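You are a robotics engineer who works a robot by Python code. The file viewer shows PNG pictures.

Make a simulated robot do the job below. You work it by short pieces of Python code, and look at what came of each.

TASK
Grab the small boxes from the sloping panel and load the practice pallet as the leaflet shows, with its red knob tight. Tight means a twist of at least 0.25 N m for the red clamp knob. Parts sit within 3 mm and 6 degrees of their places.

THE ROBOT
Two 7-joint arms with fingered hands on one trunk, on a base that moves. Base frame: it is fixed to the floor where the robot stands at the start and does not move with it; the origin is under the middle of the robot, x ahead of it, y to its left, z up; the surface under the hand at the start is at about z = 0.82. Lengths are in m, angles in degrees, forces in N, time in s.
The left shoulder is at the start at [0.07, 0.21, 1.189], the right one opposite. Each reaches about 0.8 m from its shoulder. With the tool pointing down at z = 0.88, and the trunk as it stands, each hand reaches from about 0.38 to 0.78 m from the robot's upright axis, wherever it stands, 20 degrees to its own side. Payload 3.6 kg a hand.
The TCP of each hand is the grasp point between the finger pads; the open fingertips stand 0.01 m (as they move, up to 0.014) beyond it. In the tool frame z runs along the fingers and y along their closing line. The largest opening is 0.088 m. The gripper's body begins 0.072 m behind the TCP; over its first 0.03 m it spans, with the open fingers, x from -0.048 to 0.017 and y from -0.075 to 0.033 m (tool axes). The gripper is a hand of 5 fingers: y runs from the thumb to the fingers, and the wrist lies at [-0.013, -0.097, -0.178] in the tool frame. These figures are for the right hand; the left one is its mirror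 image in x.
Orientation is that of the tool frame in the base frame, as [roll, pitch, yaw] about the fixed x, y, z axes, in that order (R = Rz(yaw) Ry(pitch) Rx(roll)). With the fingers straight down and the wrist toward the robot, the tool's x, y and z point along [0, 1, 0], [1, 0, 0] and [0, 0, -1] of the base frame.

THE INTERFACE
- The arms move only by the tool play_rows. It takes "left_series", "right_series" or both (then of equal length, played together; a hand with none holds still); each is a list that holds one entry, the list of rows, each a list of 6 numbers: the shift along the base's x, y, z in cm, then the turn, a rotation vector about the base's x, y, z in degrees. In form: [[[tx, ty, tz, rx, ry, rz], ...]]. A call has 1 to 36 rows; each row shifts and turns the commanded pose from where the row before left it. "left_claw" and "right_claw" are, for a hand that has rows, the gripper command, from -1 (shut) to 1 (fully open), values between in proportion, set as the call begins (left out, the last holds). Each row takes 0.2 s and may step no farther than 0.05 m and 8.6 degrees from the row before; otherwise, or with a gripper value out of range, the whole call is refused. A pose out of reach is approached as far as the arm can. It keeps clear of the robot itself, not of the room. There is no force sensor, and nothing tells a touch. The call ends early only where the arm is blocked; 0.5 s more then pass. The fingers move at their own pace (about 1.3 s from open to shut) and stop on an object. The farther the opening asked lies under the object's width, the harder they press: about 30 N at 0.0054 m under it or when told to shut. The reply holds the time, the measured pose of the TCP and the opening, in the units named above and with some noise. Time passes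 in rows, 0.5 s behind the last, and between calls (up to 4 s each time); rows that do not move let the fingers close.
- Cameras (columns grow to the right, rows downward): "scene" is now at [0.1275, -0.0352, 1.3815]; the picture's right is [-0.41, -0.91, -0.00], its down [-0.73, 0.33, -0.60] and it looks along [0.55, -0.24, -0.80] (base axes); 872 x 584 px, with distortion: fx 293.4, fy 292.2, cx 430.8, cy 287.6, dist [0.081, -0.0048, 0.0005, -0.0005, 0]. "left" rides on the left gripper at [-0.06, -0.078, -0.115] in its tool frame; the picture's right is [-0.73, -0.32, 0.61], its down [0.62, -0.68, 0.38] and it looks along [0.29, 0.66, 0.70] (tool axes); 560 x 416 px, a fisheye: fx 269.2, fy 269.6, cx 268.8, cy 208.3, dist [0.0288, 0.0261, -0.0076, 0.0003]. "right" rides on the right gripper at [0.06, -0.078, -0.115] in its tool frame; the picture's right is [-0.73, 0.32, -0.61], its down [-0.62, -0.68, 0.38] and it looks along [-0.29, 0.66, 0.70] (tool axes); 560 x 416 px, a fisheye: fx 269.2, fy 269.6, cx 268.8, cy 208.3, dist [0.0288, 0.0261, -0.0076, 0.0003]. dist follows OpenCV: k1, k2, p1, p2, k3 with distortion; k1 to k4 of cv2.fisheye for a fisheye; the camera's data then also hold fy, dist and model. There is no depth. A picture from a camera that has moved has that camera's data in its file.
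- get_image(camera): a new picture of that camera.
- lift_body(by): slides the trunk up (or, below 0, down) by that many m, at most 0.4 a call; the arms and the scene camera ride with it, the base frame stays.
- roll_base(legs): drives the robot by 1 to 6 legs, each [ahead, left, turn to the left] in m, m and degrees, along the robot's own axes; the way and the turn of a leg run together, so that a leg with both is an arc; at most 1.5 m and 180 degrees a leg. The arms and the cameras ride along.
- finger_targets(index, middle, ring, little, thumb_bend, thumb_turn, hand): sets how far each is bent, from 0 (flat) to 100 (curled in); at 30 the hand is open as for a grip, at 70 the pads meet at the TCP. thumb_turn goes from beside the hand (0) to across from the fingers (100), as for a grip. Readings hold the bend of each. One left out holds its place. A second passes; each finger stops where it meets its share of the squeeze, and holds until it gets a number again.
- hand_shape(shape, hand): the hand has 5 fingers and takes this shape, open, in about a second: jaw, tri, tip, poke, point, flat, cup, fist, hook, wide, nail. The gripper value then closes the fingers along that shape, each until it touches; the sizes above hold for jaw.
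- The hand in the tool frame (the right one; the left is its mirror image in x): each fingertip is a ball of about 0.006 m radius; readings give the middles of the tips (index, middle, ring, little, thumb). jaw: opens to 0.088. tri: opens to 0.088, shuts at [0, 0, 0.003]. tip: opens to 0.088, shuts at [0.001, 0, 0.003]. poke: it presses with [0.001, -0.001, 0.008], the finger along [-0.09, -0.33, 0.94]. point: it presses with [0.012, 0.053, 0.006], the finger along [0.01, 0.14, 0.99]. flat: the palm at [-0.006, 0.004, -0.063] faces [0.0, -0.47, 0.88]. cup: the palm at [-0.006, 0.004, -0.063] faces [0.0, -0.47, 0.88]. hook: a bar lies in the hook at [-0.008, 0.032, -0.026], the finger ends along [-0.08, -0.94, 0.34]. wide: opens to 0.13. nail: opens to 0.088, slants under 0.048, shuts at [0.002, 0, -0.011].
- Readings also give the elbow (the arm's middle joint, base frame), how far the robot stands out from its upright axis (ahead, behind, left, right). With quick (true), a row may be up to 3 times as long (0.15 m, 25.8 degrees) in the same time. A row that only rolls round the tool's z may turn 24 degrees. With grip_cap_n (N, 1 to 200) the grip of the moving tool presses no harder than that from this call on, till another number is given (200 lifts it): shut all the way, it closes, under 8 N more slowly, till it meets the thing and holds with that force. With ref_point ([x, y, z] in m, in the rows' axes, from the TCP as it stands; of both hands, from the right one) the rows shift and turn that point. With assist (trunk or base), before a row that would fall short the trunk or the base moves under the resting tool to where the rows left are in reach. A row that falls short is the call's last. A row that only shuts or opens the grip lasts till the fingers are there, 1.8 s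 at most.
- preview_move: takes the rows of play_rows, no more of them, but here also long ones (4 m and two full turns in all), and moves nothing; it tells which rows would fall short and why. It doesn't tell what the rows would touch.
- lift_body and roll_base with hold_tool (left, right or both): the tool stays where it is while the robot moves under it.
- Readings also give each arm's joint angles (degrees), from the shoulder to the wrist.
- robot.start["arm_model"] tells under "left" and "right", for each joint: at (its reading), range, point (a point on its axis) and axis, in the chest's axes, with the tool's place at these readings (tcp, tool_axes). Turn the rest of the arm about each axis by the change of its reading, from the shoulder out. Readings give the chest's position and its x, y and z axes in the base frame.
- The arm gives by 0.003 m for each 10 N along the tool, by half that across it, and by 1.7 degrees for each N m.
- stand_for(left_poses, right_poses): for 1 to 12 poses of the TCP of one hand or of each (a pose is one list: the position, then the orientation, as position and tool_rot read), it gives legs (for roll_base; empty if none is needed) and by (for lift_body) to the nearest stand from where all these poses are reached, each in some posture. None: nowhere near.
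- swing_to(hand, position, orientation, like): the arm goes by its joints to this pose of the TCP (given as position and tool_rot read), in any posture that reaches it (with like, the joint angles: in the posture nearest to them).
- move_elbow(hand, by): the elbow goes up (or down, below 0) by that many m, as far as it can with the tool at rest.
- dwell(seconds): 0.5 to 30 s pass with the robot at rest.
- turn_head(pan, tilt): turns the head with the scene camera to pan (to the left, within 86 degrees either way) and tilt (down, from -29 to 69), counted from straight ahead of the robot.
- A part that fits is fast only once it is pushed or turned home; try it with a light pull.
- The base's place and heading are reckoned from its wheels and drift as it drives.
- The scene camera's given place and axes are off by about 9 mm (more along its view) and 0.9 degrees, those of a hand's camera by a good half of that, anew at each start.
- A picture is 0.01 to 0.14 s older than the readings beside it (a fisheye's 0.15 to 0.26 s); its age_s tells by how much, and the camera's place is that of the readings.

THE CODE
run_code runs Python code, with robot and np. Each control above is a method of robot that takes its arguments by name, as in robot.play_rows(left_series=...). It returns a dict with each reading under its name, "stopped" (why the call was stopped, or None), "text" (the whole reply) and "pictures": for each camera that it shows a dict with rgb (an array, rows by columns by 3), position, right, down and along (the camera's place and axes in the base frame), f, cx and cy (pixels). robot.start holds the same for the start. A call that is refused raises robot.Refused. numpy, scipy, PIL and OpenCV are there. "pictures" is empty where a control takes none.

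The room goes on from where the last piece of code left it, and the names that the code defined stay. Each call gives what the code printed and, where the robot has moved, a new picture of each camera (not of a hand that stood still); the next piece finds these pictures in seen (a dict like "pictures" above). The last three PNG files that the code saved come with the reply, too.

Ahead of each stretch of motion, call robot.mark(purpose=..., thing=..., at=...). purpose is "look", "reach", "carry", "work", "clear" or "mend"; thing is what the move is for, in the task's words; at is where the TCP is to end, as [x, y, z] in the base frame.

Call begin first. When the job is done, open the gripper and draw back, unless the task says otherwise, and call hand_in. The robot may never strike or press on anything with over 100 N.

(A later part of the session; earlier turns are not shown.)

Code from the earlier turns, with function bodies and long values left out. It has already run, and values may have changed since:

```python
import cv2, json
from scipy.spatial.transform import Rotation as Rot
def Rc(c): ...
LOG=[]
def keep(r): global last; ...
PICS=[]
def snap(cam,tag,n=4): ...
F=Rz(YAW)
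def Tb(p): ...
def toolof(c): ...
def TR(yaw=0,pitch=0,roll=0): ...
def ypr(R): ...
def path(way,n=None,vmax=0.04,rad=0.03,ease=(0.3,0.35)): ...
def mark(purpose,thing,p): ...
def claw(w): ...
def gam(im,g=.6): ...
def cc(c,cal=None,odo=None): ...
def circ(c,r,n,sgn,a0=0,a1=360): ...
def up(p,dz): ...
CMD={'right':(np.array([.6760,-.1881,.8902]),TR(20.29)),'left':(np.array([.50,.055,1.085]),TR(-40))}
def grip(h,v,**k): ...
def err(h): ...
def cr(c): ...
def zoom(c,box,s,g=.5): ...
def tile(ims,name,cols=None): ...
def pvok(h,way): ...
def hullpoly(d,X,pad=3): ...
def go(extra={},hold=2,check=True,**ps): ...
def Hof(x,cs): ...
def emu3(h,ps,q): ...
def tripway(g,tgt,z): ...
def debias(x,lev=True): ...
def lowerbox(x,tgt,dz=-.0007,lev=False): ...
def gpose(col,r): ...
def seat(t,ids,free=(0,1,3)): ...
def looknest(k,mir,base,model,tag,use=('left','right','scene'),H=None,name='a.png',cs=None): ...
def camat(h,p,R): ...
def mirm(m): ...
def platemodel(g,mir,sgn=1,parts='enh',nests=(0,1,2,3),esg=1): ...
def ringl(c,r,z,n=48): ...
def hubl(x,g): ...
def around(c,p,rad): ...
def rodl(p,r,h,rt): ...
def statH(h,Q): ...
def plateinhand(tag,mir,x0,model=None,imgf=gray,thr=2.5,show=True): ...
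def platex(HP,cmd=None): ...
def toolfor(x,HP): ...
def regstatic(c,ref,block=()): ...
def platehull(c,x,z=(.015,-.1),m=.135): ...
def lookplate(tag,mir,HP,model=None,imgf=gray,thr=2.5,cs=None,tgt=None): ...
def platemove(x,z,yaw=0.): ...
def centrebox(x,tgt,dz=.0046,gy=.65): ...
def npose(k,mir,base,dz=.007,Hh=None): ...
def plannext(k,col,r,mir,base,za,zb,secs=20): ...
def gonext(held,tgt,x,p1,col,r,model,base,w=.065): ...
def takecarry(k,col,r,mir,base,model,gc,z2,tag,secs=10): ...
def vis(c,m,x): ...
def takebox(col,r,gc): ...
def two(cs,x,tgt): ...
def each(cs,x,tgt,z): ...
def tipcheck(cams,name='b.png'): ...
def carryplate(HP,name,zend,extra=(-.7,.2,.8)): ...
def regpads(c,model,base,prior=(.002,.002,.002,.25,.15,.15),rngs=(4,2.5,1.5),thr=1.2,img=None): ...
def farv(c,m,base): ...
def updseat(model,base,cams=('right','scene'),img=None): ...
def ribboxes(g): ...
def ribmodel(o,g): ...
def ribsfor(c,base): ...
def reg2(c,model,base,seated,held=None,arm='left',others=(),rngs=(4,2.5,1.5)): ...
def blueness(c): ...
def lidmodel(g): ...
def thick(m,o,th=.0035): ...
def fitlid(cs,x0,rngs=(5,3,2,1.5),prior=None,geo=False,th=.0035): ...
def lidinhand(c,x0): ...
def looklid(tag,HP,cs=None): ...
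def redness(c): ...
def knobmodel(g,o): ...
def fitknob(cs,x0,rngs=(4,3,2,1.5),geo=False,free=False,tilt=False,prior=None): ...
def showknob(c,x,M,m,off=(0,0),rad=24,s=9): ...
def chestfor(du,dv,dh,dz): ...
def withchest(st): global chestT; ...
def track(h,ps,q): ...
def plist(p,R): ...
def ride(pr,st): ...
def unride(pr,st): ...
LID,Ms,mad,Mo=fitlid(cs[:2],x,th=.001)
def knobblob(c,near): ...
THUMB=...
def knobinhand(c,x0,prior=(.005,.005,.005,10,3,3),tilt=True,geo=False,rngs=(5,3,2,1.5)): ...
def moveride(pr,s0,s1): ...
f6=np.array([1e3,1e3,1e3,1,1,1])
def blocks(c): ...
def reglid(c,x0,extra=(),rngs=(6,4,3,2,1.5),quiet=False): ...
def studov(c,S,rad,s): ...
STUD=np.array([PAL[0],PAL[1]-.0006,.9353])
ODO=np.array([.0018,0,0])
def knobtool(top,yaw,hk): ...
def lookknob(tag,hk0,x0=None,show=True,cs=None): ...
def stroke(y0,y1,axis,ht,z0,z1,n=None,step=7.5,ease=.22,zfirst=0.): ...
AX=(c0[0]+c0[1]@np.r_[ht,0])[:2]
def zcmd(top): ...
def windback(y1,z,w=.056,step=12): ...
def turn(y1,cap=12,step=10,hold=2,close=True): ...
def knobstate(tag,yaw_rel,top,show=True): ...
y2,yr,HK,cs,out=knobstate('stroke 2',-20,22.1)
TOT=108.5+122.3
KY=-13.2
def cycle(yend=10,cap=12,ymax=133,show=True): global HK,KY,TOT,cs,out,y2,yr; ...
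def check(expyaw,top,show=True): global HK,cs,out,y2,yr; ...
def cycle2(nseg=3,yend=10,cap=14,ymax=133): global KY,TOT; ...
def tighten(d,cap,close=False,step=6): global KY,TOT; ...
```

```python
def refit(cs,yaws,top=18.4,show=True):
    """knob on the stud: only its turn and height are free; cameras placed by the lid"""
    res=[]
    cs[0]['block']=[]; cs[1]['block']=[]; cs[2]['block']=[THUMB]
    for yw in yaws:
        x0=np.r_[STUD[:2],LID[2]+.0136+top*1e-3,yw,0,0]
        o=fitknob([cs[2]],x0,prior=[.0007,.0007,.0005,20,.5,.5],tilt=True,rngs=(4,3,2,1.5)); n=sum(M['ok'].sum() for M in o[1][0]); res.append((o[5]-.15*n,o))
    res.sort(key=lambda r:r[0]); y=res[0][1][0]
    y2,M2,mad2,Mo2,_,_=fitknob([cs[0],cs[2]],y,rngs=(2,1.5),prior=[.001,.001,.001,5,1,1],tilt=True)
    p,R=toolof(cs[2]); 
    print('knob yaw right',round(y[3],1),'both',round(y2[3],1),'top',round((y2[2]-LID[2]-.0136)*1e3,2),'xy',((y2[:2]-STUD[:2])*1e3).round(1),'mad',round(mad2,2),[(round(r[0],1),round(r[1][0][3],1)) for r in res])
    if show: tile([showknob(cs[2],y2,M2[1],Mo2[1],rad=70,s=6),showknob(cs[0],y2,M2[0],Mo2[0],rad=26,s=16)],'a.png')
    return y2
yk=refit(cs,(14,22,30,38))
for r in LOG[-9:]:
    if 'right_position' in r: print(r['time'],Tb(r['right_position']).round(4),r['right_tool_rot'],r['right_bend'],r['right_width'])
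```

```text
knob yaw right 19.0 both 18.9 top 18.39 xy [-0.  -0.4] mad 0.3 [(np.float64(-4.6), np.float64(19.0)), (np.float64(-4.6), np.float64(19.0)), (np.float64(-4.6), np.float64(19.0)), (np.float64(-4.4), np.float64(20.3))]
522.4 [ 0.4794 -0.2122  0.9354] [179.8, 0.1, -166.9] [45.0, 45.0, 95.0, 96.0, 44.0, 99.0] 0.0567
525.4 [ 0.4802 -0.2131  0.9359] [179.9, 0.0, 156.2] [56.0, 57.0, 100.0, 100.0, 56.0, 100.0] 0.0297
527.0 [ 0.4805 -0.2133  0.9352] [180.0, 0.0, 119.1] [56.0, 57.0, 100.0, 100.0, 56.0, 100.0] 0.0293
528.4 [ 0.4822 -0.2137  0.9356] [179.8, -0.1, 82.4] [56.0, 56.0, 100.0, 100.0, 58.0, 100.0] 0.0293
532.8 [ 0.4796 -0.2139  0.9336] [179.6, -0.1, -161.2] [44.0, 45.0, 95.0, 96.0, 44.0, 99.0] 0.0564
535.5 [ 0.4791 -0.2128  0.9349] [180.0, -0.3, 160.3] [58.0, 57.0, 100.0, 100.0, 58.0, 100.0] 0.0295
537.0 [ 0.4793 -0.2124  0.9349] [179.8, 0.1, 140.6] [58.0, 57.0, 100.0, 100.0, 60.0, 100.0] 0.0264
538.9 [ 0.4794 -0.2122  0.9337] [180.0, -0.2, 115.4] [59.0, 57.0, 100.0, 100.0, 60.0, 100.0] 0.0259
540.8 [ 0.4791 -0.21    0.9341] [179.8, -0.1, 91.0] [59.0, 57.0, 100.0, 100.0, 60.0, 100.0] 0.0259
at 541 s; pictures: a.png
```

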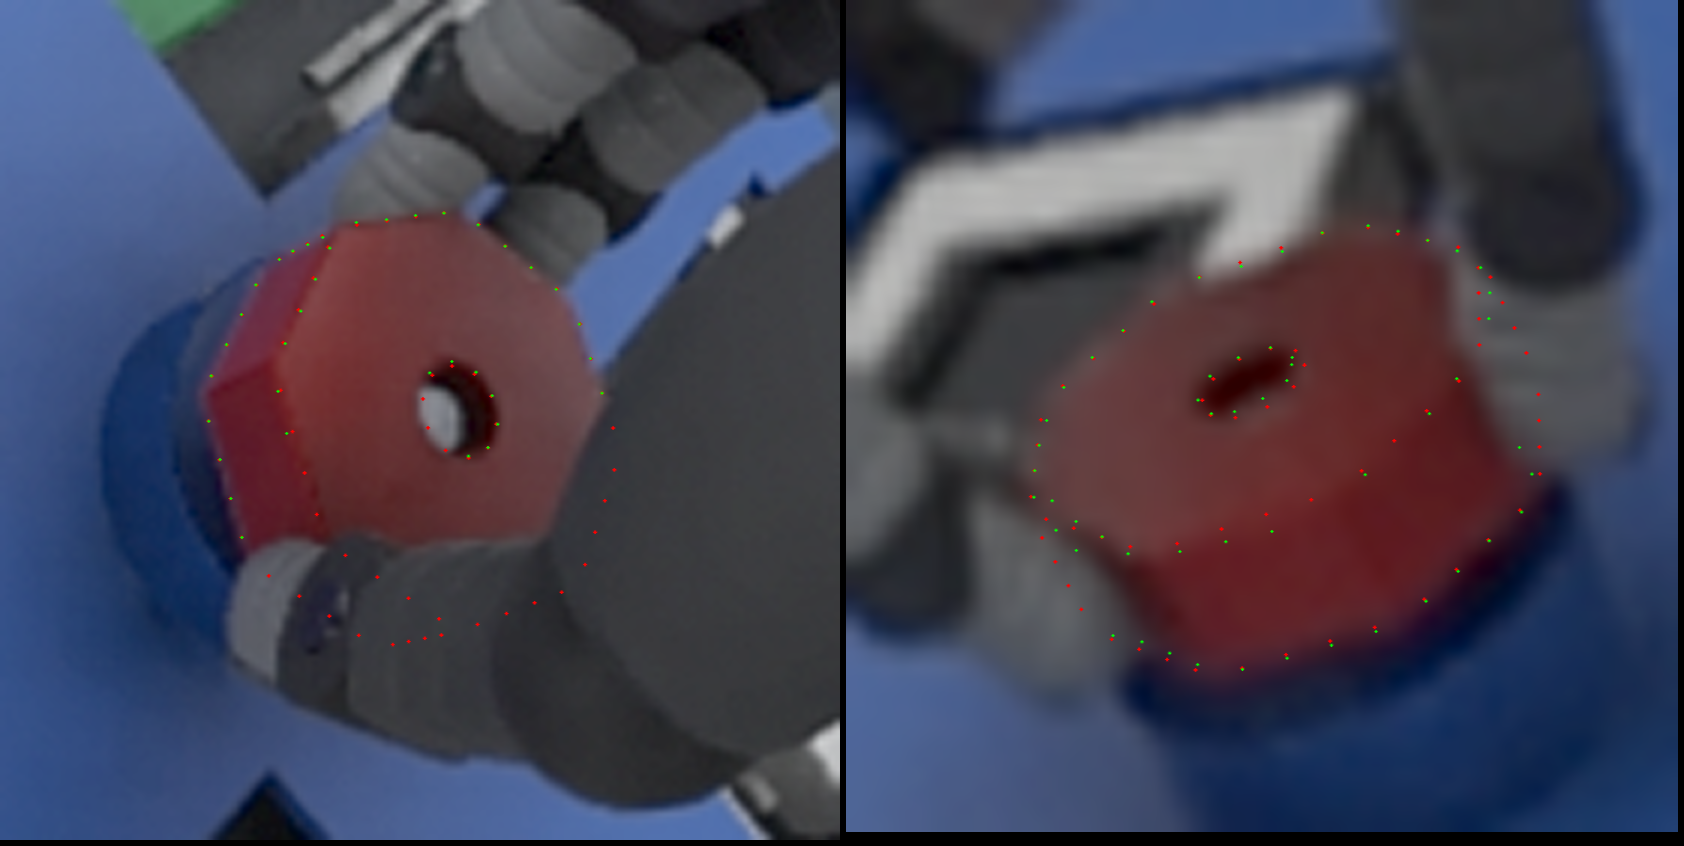

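```python
KY=19.0; TOT=1549
def handpose(c):
    """hand pose from its camera placed by the lid, and from the readings"""
    d0=cc(c); d1=cr(c); p,R=toolof(c); p=Tb(p); R=F.T@R; Q=Rc(d1).T@Rc(d0)
    return Q@(p-d0['position'])+d1['position'],Q@R,p,R
def state(tag,yaws):
    cs=[snap(k,tag,6) for k in ('left','scene','right')]
    kb=lambda c:[hullpoly(cc(c),np.vstack([circ(up(STUD,z),.03,10,1)[0] for z in (-.02,.03)]))]
    out=[reglid(c,np.r_[LID[:3]+ODO,LID[3:]],extra=kb(c),quiet=True) for c in cs]
    yk=refit(cs,yaws); pc,Rc_,p,R=handpose(cs[2]); c0=CMD['right']; dv=lambda R:np.degrees(Rot.from_matrix(R@c0[1].T).as_rotvec()).round(2)
    print('hand-cmd by lid mm',((pc-c0[0])*1e3).round(1),'deg',dv(Rc_),'| by readings',((p-c0[0])*1e3).round(1),dv(R),'| lid yaw',[round(float(o[0][3]-LID[3]),2) for o in out],'xy',((out[1][0]-LID)[:2]*1e3).round(1),'w',last['right_width'])
    return yk,cs
yk,cs=state('tight 0',(19,))
mark('work','red knob',CMD['right'][0]); turn(9.5,cap=22,close=False,hold=3,step=4)
yk,cs=state('tight 1',(11,15,19))
```

```text
knob yaw right 18.9 both 19.1 top 18.31 xy [ 0.  -0.4] mad 0.27 [(np.float64(-4.7), np.float64(18.9))]
hand-cmd by lid mm [-1.2  3.7 -1.2] deg [0.33 0.09 1.03] | by readings [-0.3  4.  -1.8] [ 0.17 -0.14  0.59] | lid yaw [-0.33, -0.22, -0.44] xy [ 0.5 -0.2] w 0.0259
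knob yaw right 13.0 both 12.9 top 18.38 xy [ 0.1 -0.3] mad 0.34 [(np.float64(-4.6), np.float64(13.0)), (np.float64(-4.6), np.float64(13.0)), (np.float64(-4.6), np.float64(13.0))]
hand-cmd by lid mm [-1.   3.7 -1. ] deg [ 0.1  -0.14  1.04] | by readings [-0.3  3.3 -1.5] [ 0.2  -0.35  0.75] | lid yaw [-0.33, -0.22, -0.29] xy [ 0.5 -0.2] w 0.0254
at 542 s; pictures: scene, right, a.png
```

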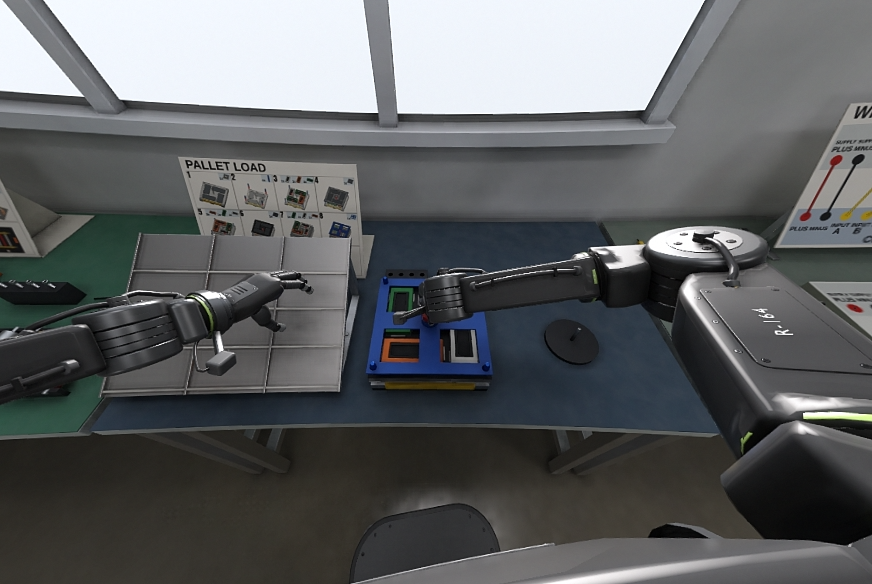

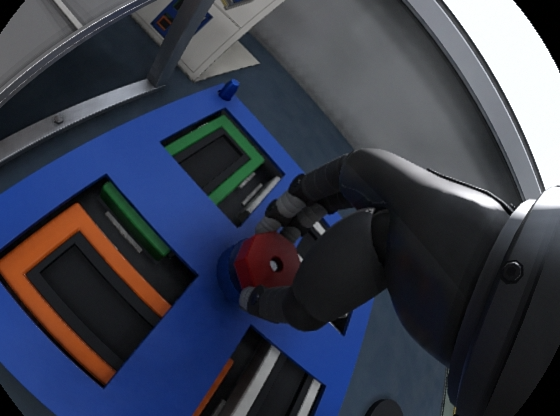

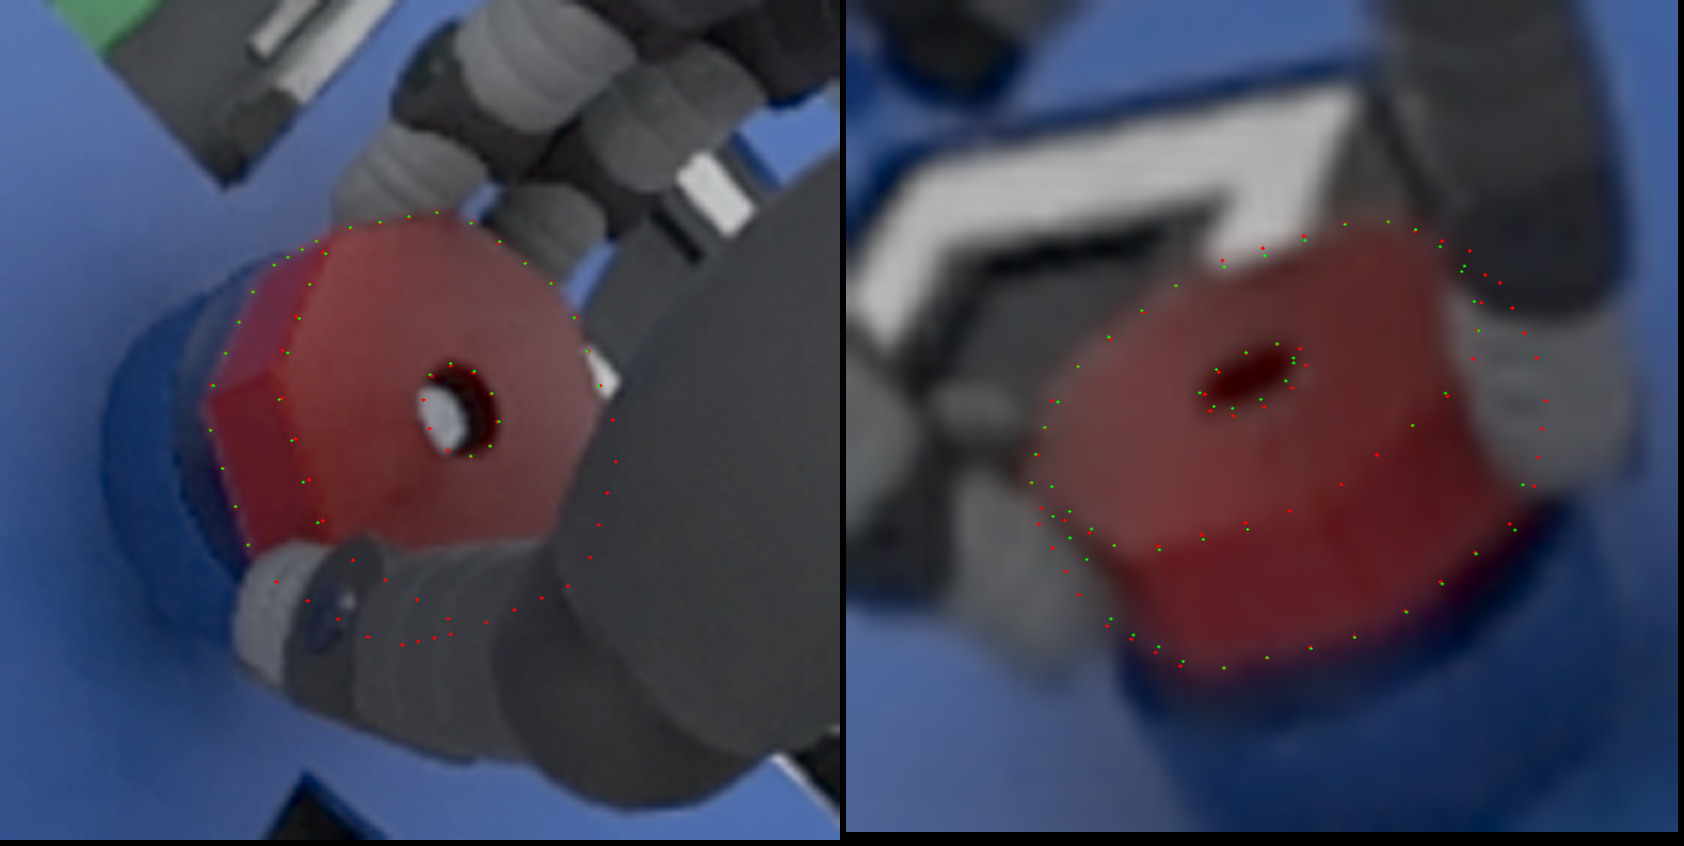

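```python
KY=13.0; TOT=1555
c0=CMD['right']; go(dict(right_claw=claw(.056)),right=[c0,c0],hold=1)
yk,cs=state('released 1',(13,))
# baseline of free-running strokes, by lid, at the same hand turn
for c in PICS[-200:]:
    if c['cam']=='right' and c['tag'] in('stroke','stroke 2') and 'reg' in c:
        pc,Rc_,p,R=handpose(c); a=ypr(Rc_)[0]
        if a<14: print(c['id'],(pc[:2]-AX).round(4)*1e3,round(a,2),round(ypr(R)[0],2))
```

```text
knob yaw right 12.8 both 12.7 top 18.25 xy [ 0.3 -0.3] mad 0.3 [(np.float64(-7.2), np.float64(12.8))]
hand-cmd by lid mm [-0.8  0.4 -1.2] deg [-0.22 -0.05  0.01] | by readings [ 1.6  1.1 -1.3] [-0.09 -0.17 -0.18] | lid yaw [-0.36, -0.18, -0.18] xy [ 0.5 -0.1] w 0.0554
351 [-0.6 -0.8] 10.09 9.83
354 [-0.2  0.4] 10.35 9.87
357 [-0.5  0.9] 10.38 10.18
360 [-0.8 -0.2] 10.47 9.93
363 [-0.6  0.7] 10.25 9.98
366 [-0.5  1.1] 10.06 9.87
369 [-0.5 -0.9] 10.42 9.89
372 [-0.6  0.1] 10.52 10.01
381 [-0.9 -0.4] 9.79 9.66
390 [-0.2 -0.4] 12.27 10.03
399 [-0.3 -0.9] 11.53 9.75
408 [-0.2  0.3] 11.24 9.78
at 544 s; pictures: scene, right, a.png
```

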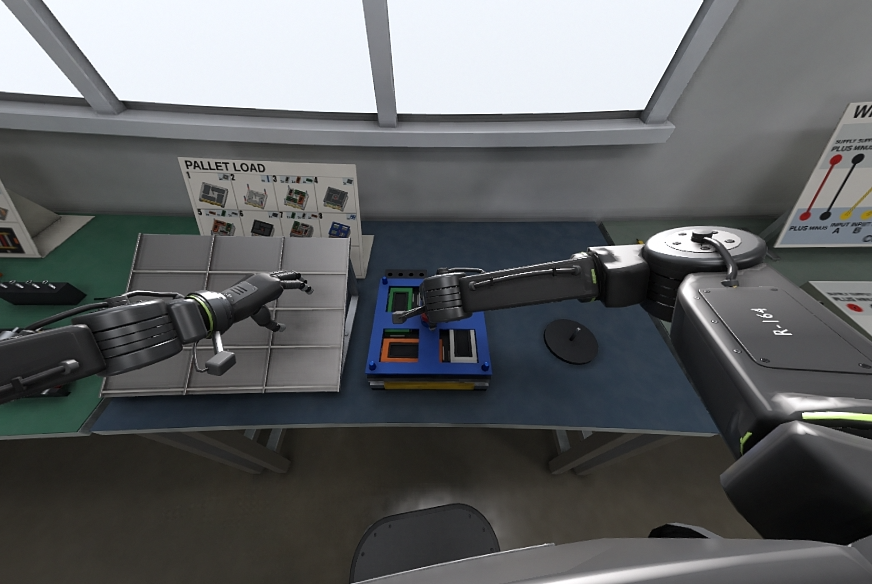

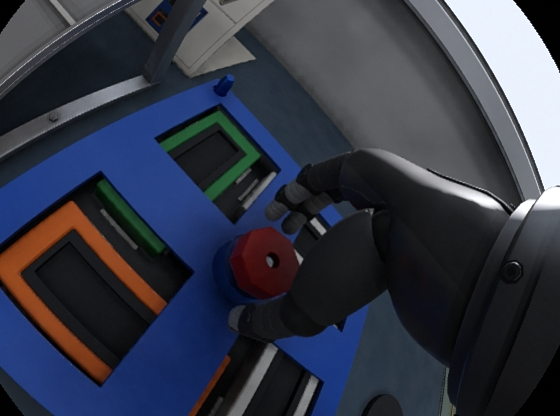

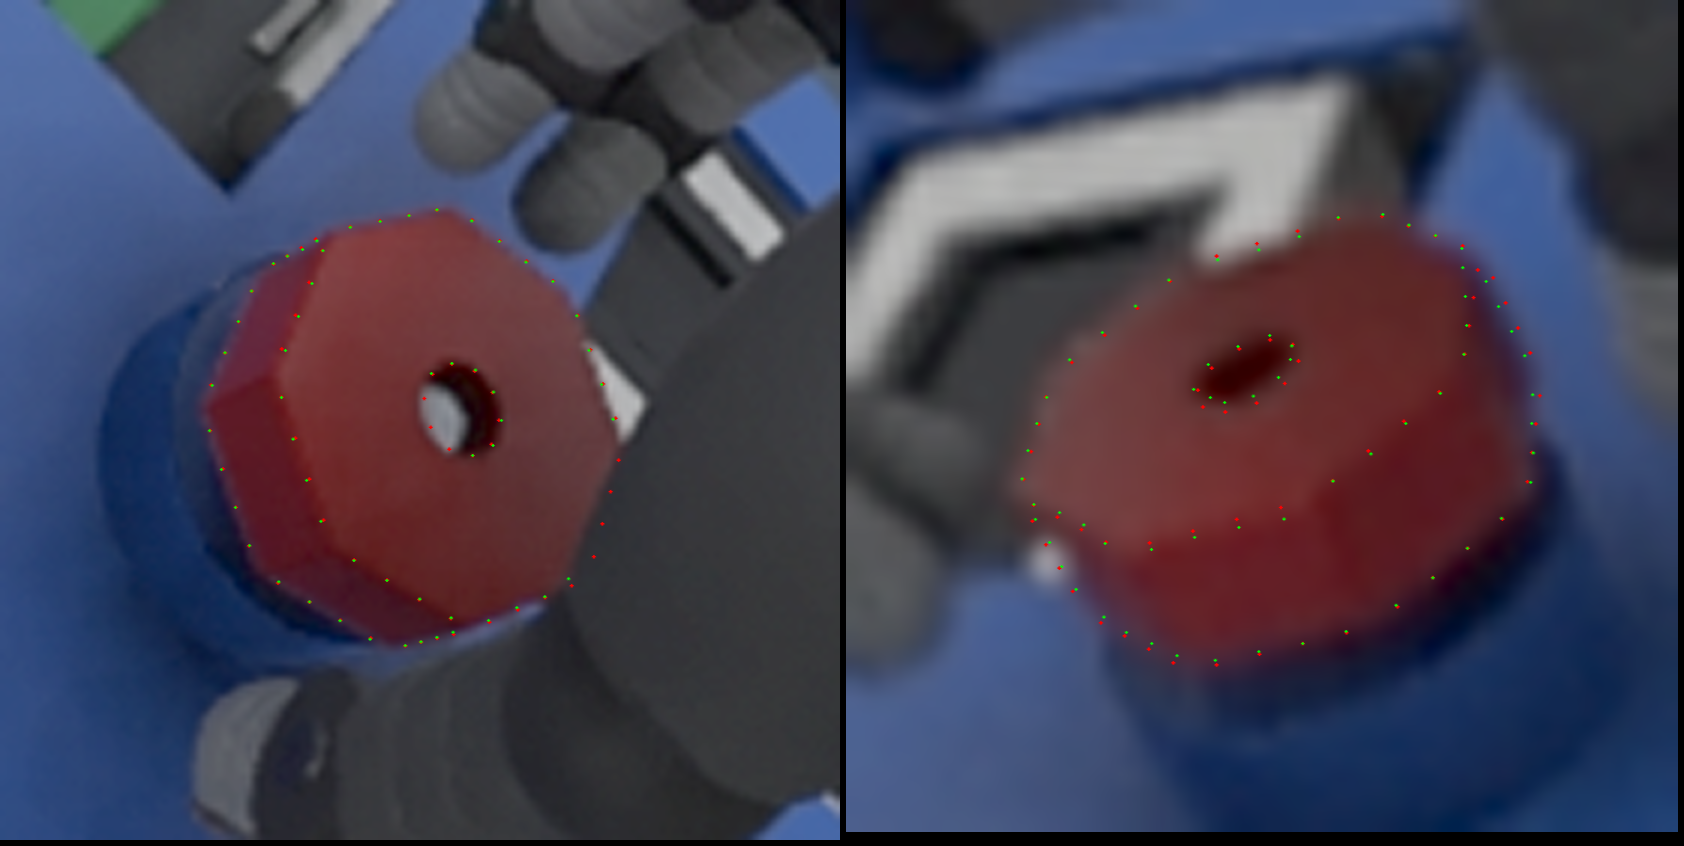

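```python
mark('work','red knob',np.r_[AX,.9368])
c0=CMD['right']; way=stroke(9.5,57.8,AX,np.zeros(2),.9368,.9368,step=12,ease=.3); way[0]=c0
go(right=way,hold=3)
yk,cs=state('check open',(12.8,))
turn(45,cap=22,close=True,hold=3,step=4)
yk,cs=state('check 1',(2,8,13))
```

```text
knob yaw right 13.5 both 13.0 top 18.54 xy [0.1 0.1] mad 0.26 [(np.float64(-7.9), np.float64(13.5))]
hand-cmd by lid mm [-0.1  1.5 -1.1] deg [-0.09 -0.09 -0.06] | by readings [ 0.5  1.2 -2.1] [ 0.19 -0.19 -0.19] | lid yaw [-0.39, -0.16, -0.13] xy [ 0.4 -0.2] w 0.0554
knob yaw right 13.4 both 13.4 top 18.42 xy [0.2 0. ] mad 0.23 [(np.float64(-5.6), np.float64(13.4)), (np.float64(-5.6), np.float64(13.4)), (np.float64(-5.6), np.float64(13.4))]
hand-cmd by lid mm [-0.6  1.  -1.1] deg [-0.23  0.26  0.43] | by readings [ 0.3  0.6 -0.2] [-0.05  0.06  0.29] | lid yaw [-0.36, -0.14, -0.14] xy [ 0.4 -0.2] w 0.0261
at 549 s; pictures: scene, right, a.png
```

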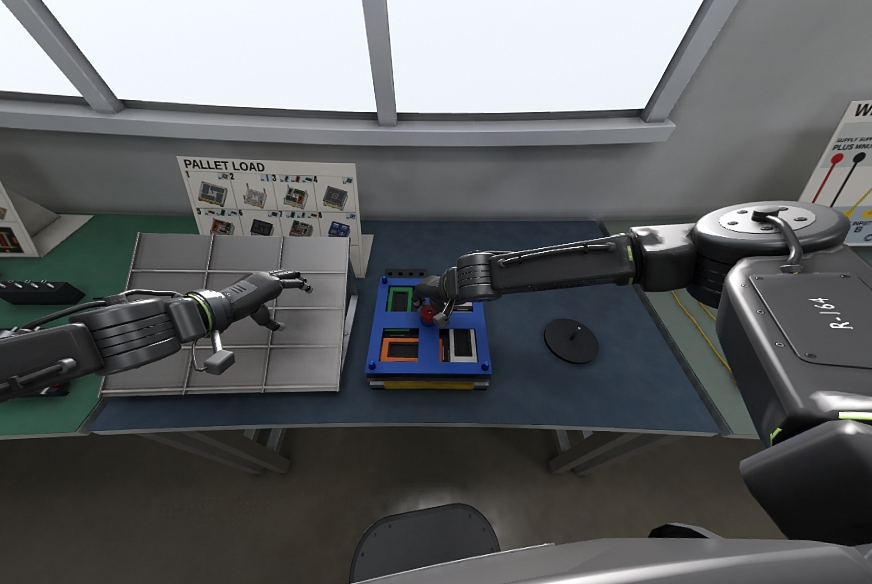

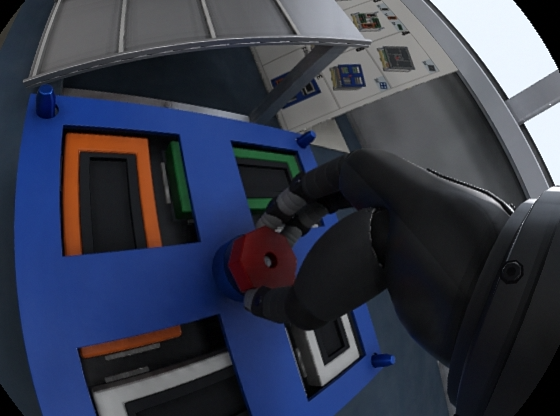

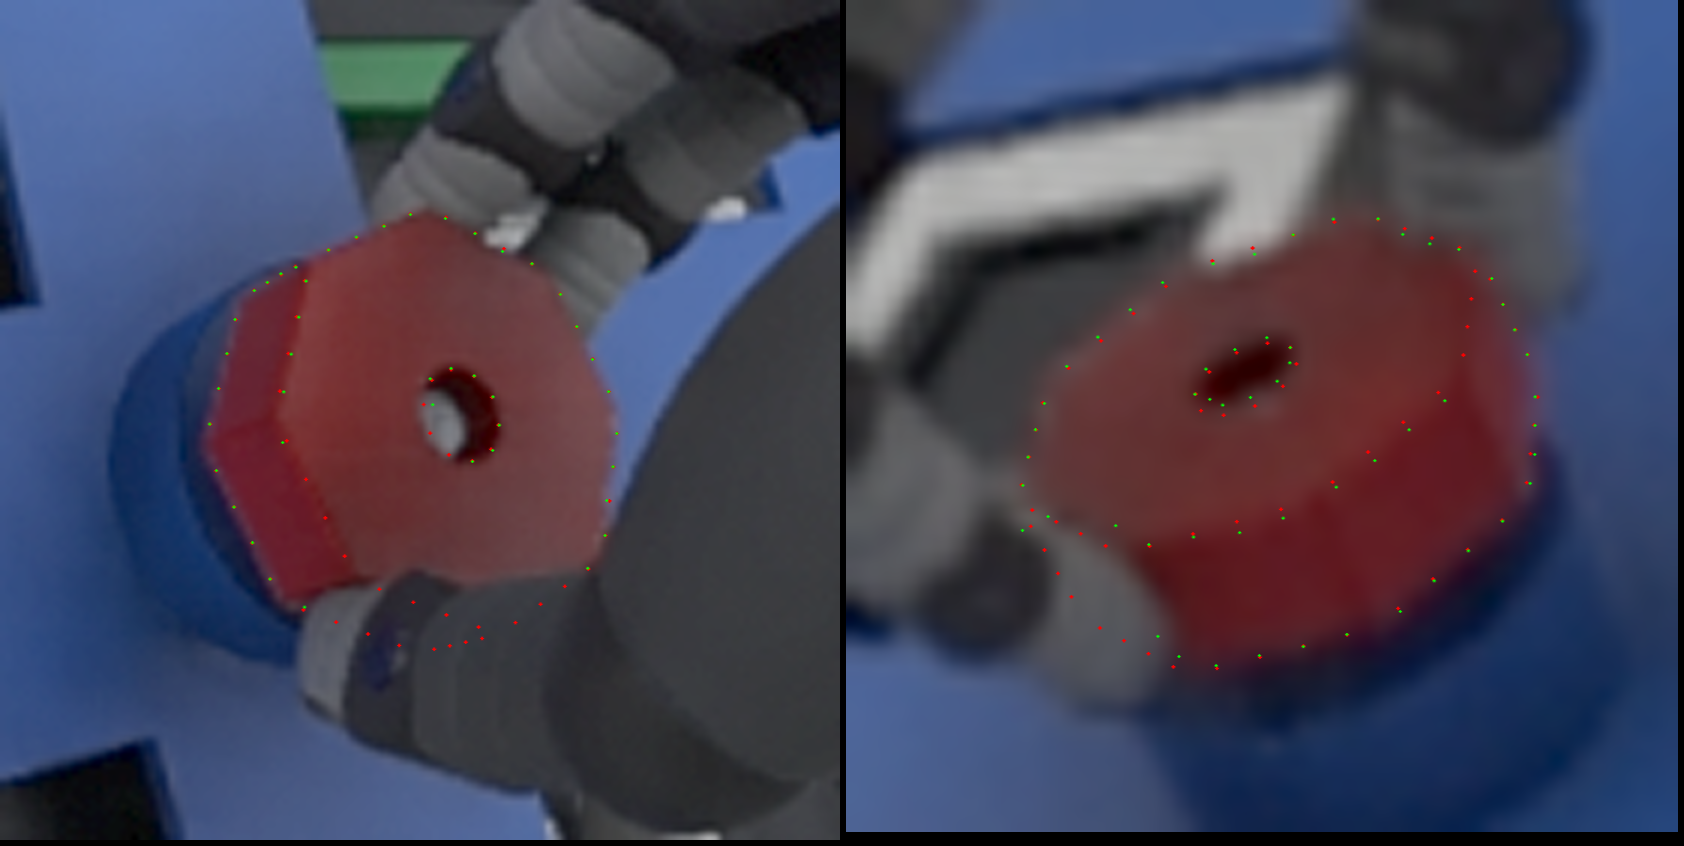

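```python
turn(33,cap=22,close=False,hold=3,step=4)
yk,cs=state('check 2',(2,8,13))
```

```text
knob yaw right 11.9 both 12.2 top 18.14 xy [ 0.3 -0.1] mad 0.36 [(np.float64(-5.7), np.float64(11.9)), (np.float64(-5.7), np.float64(11.9)), (np.float64(-5.7), np.float64(11.9))]
hand-cmd by lid mm [-0.3 -0.3 -1.1] deg [-0.04  0.16  0.93] | by readings [ 1.4 -1.1 -1. ] [ 0.07 -0.    0.67] | lid yaw [-0.31, -0.2, -0.26] xy [ 0.4 -0.2] w 0.0248
at 550 s; pictures: scene, right, a.png
```

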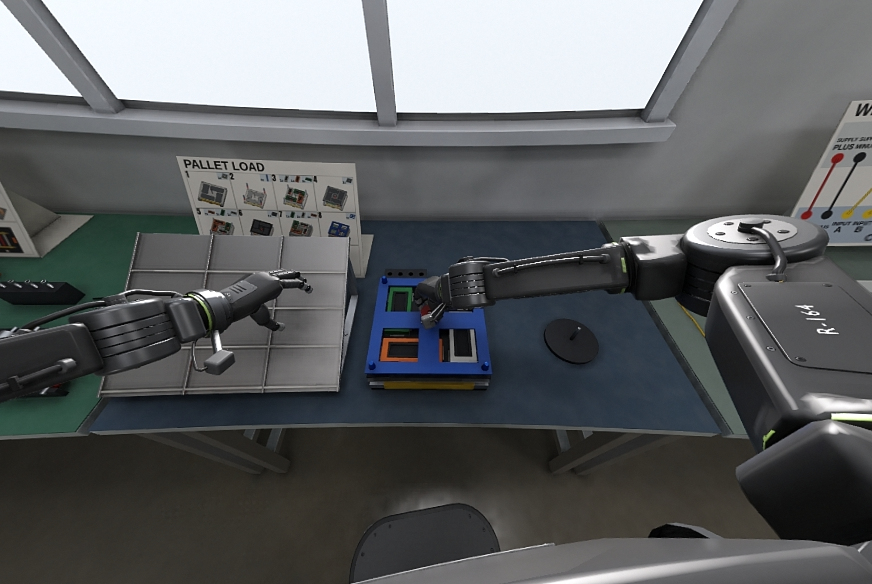

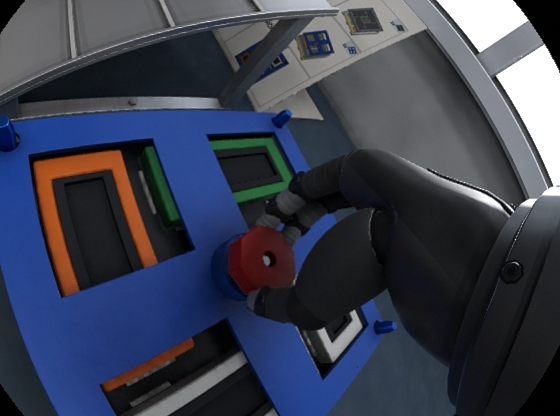

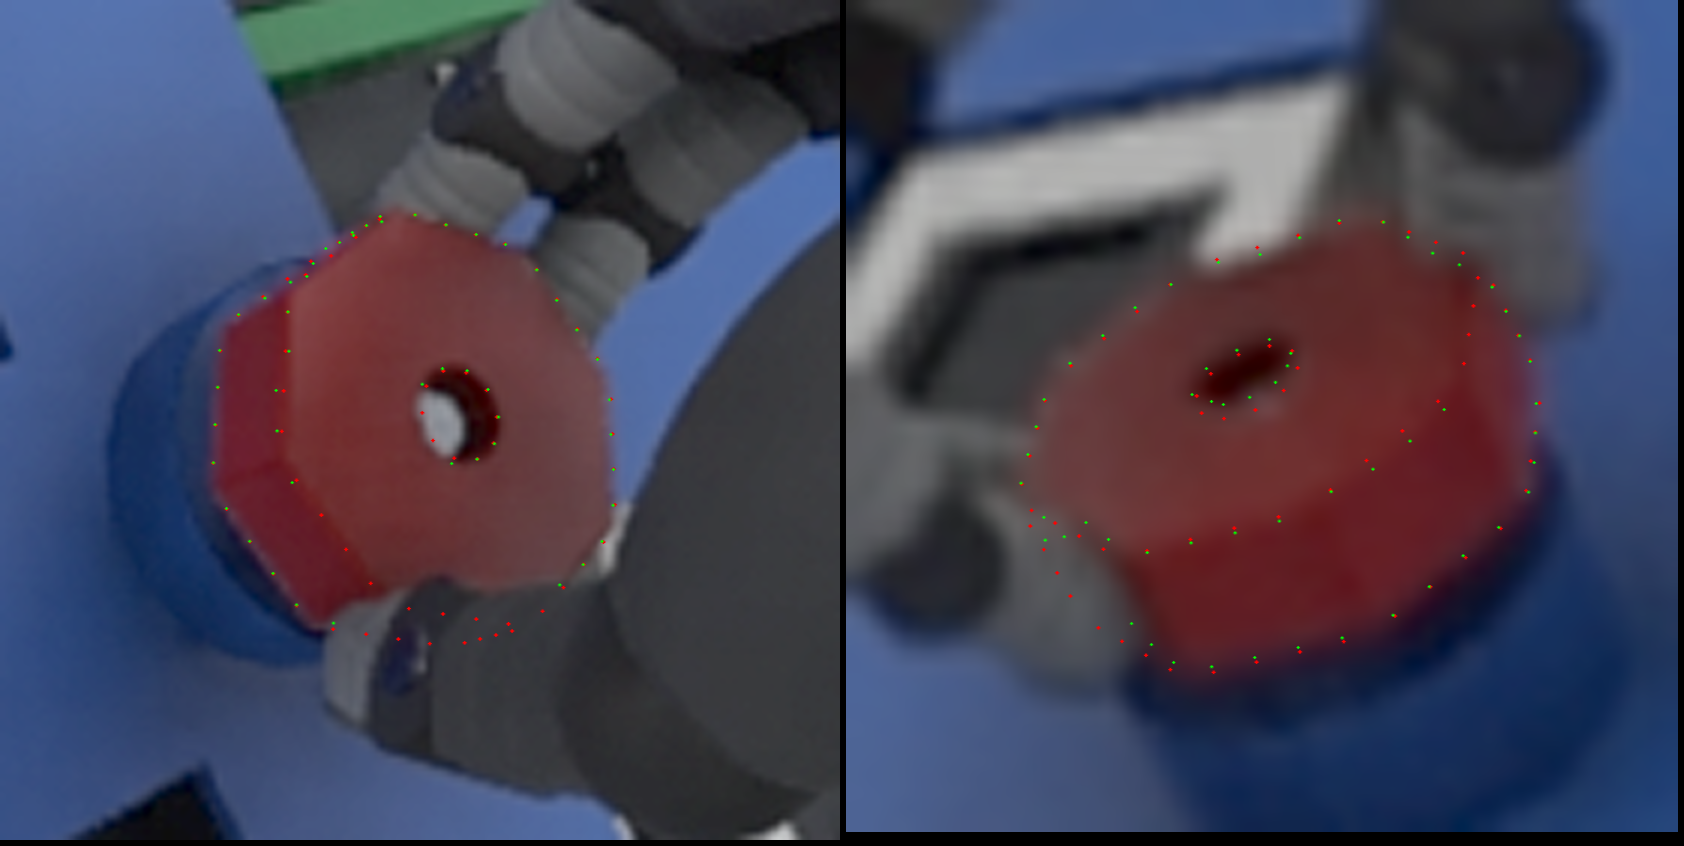

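```python
c0=CMD['right']; g=(np.array([.44,-.40,1.03]),TR(38))
way=path([c0,(up(c0[0],.06),c0[1]),g],vmax=.035,rad=.025,ease=(.4,.35))
print(statH('right',emu3('right',way,last['right_joint angles'])),pvok('right',way))
mark('clear','red knob',g[0])
grip('right',claw(.062))
go(right=way,hold=3); err('right')
cs=[snap(k,'final',8) for k in ('left','scene','right')]
out=[reglid(c,np.r_[LID[:3]+ODO,LID[3:]],extra=[hullpoly(cc(c),np.vstack([circ(up(STUD,z),.025,10,1)[0] for z in (-.03,.01)]))]) for c in cs]
cs[0]['block']=[]; cs[1]['block']=[]; cs[2]['block']=[THUMB]
yk,M2,mad2,Mo2,_,_=fitknob(cs,np.r_[STUD[:2],LID[2]+.032,12,0,0],rngs=(3,2,1.5),prior=[.002,.002,.002,10,1,1],tilt=True)
print('knob',((yk-np.r_[STUD[:2],LID[2]+.0136,0,0,0])*f6).round(2),mad2)
tile([zoom(cs[0],(320,40,560,300),3.5,.6),zoom(cs[1],(345,255,515,405),5.5,.6)],'a.png')
tile([cv2.resize(gam(cs[2]['rgb'],.6),None,fx=2,fy=2),zoom(cs[0],around(cs[0],yk[:3]-[0,0,.012],28),12,.5)],'b.png')
```

```text
margin 15(j4) travel 163 maxstep 8 (True, 'every row is in reach')
right at [ 0.4393 -0.401   1.0274] [37.6  0.1 -0. ] meas-cmd mm [-0.7 -1.  -2.6] deg [-0.06  0.07 -0.44] w 0.0614 q [92, 79, -107, 130, 62, -45, 31] t 555.4
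  lid by left [-1.3   0.01 -1.34 -0.26  0.   -0.03] 246 0.24
  lid by scene [ 0.78 -0.21 -0.48 -0.15 -0.23  0.22] 254 0.12
  lid by right [ 0.09 -0.52 -1.22 -0.12  0.04  0.2 ] 240 0.2
knob [-0.07  0.23 18.87 12.03 -0.02 -0.26] 0.19445733994911488
at 555 s; pictures: scene, right, a.png, b.png
```

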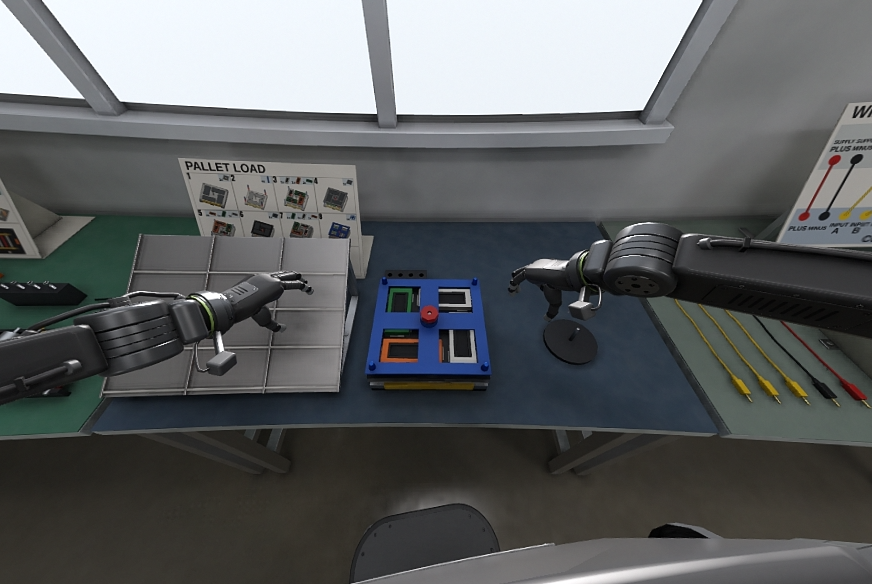

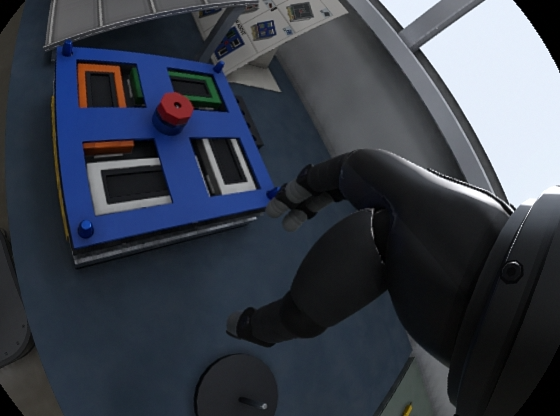

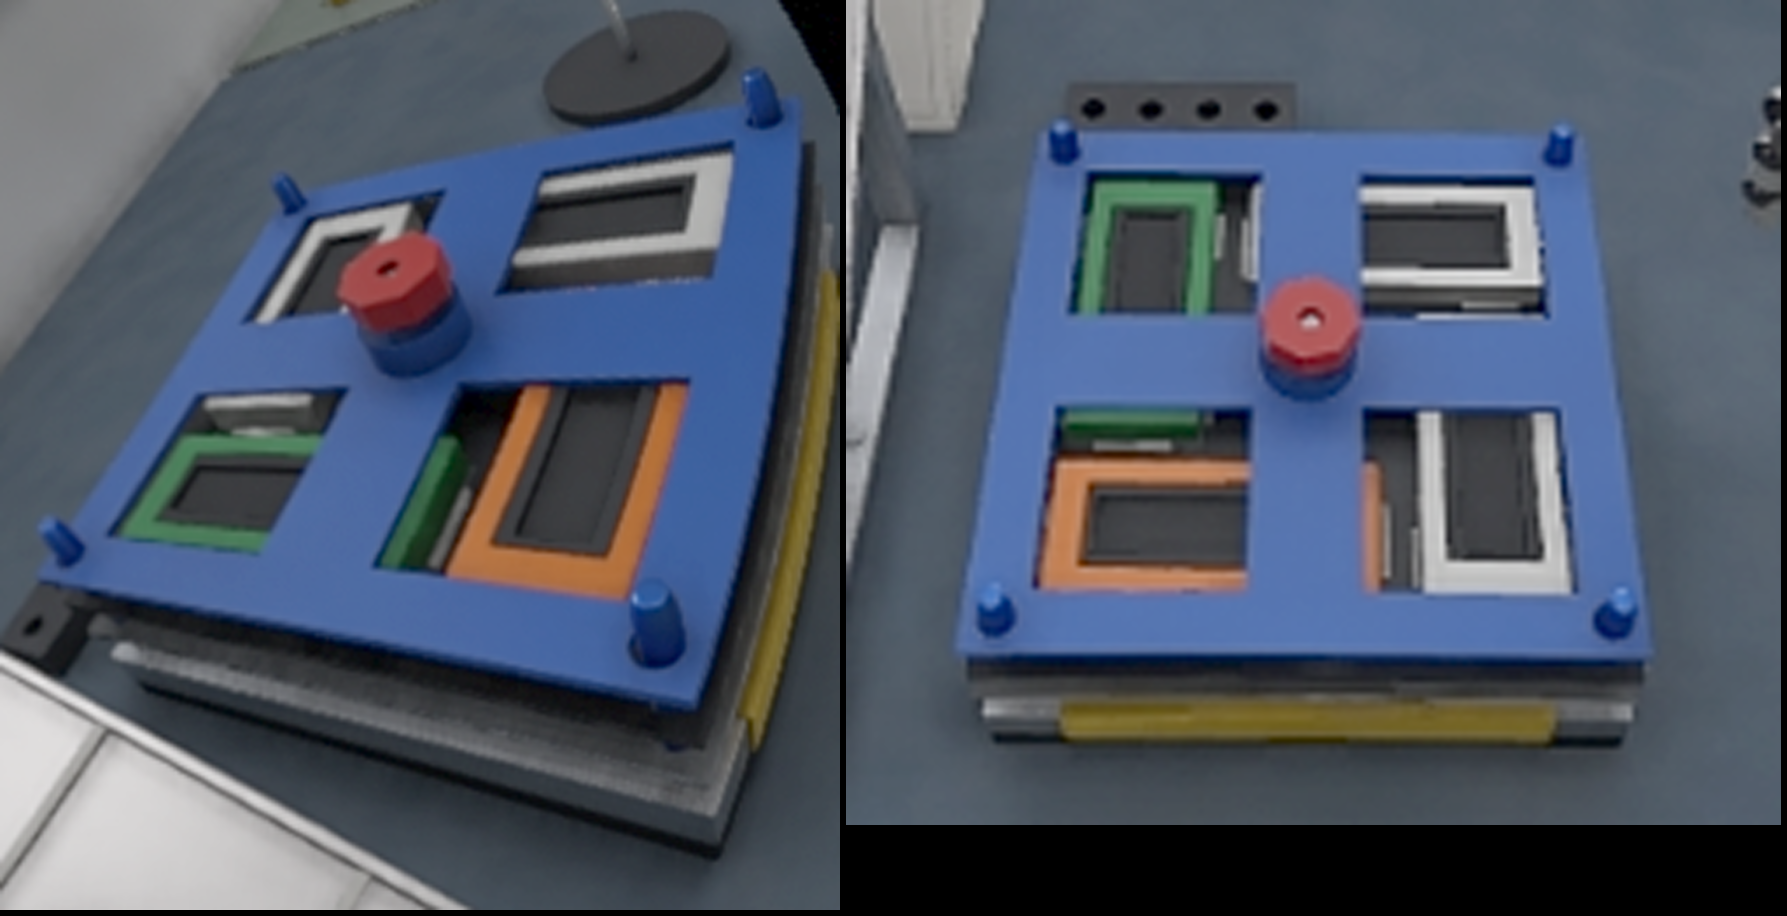

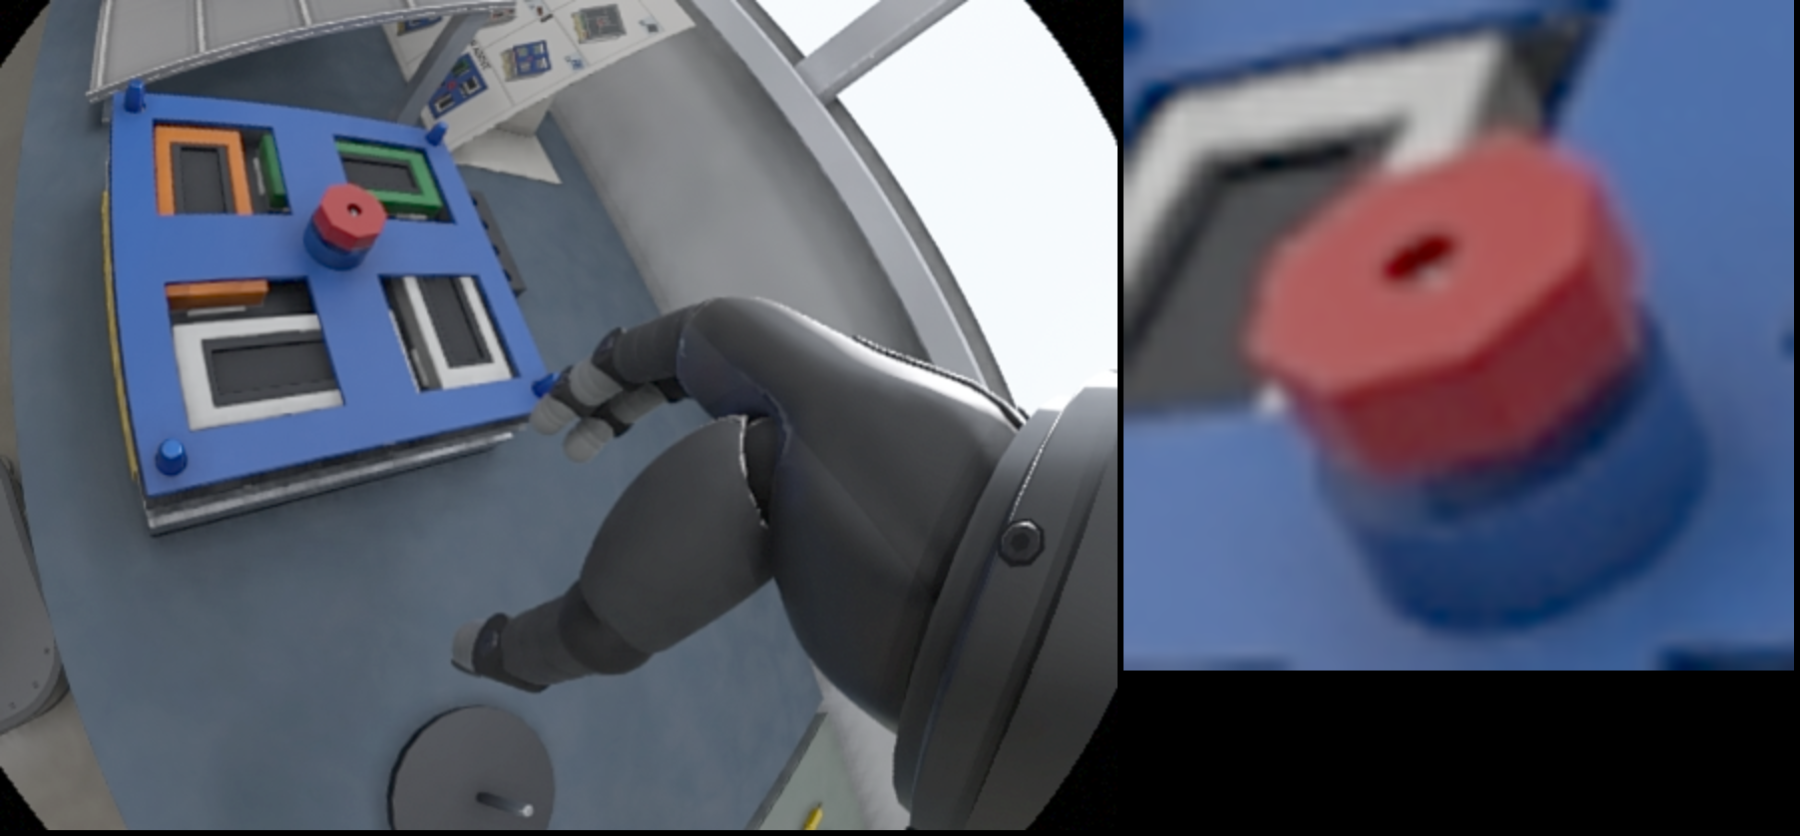

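Request:
hand_in()

```text
Handed in.
```

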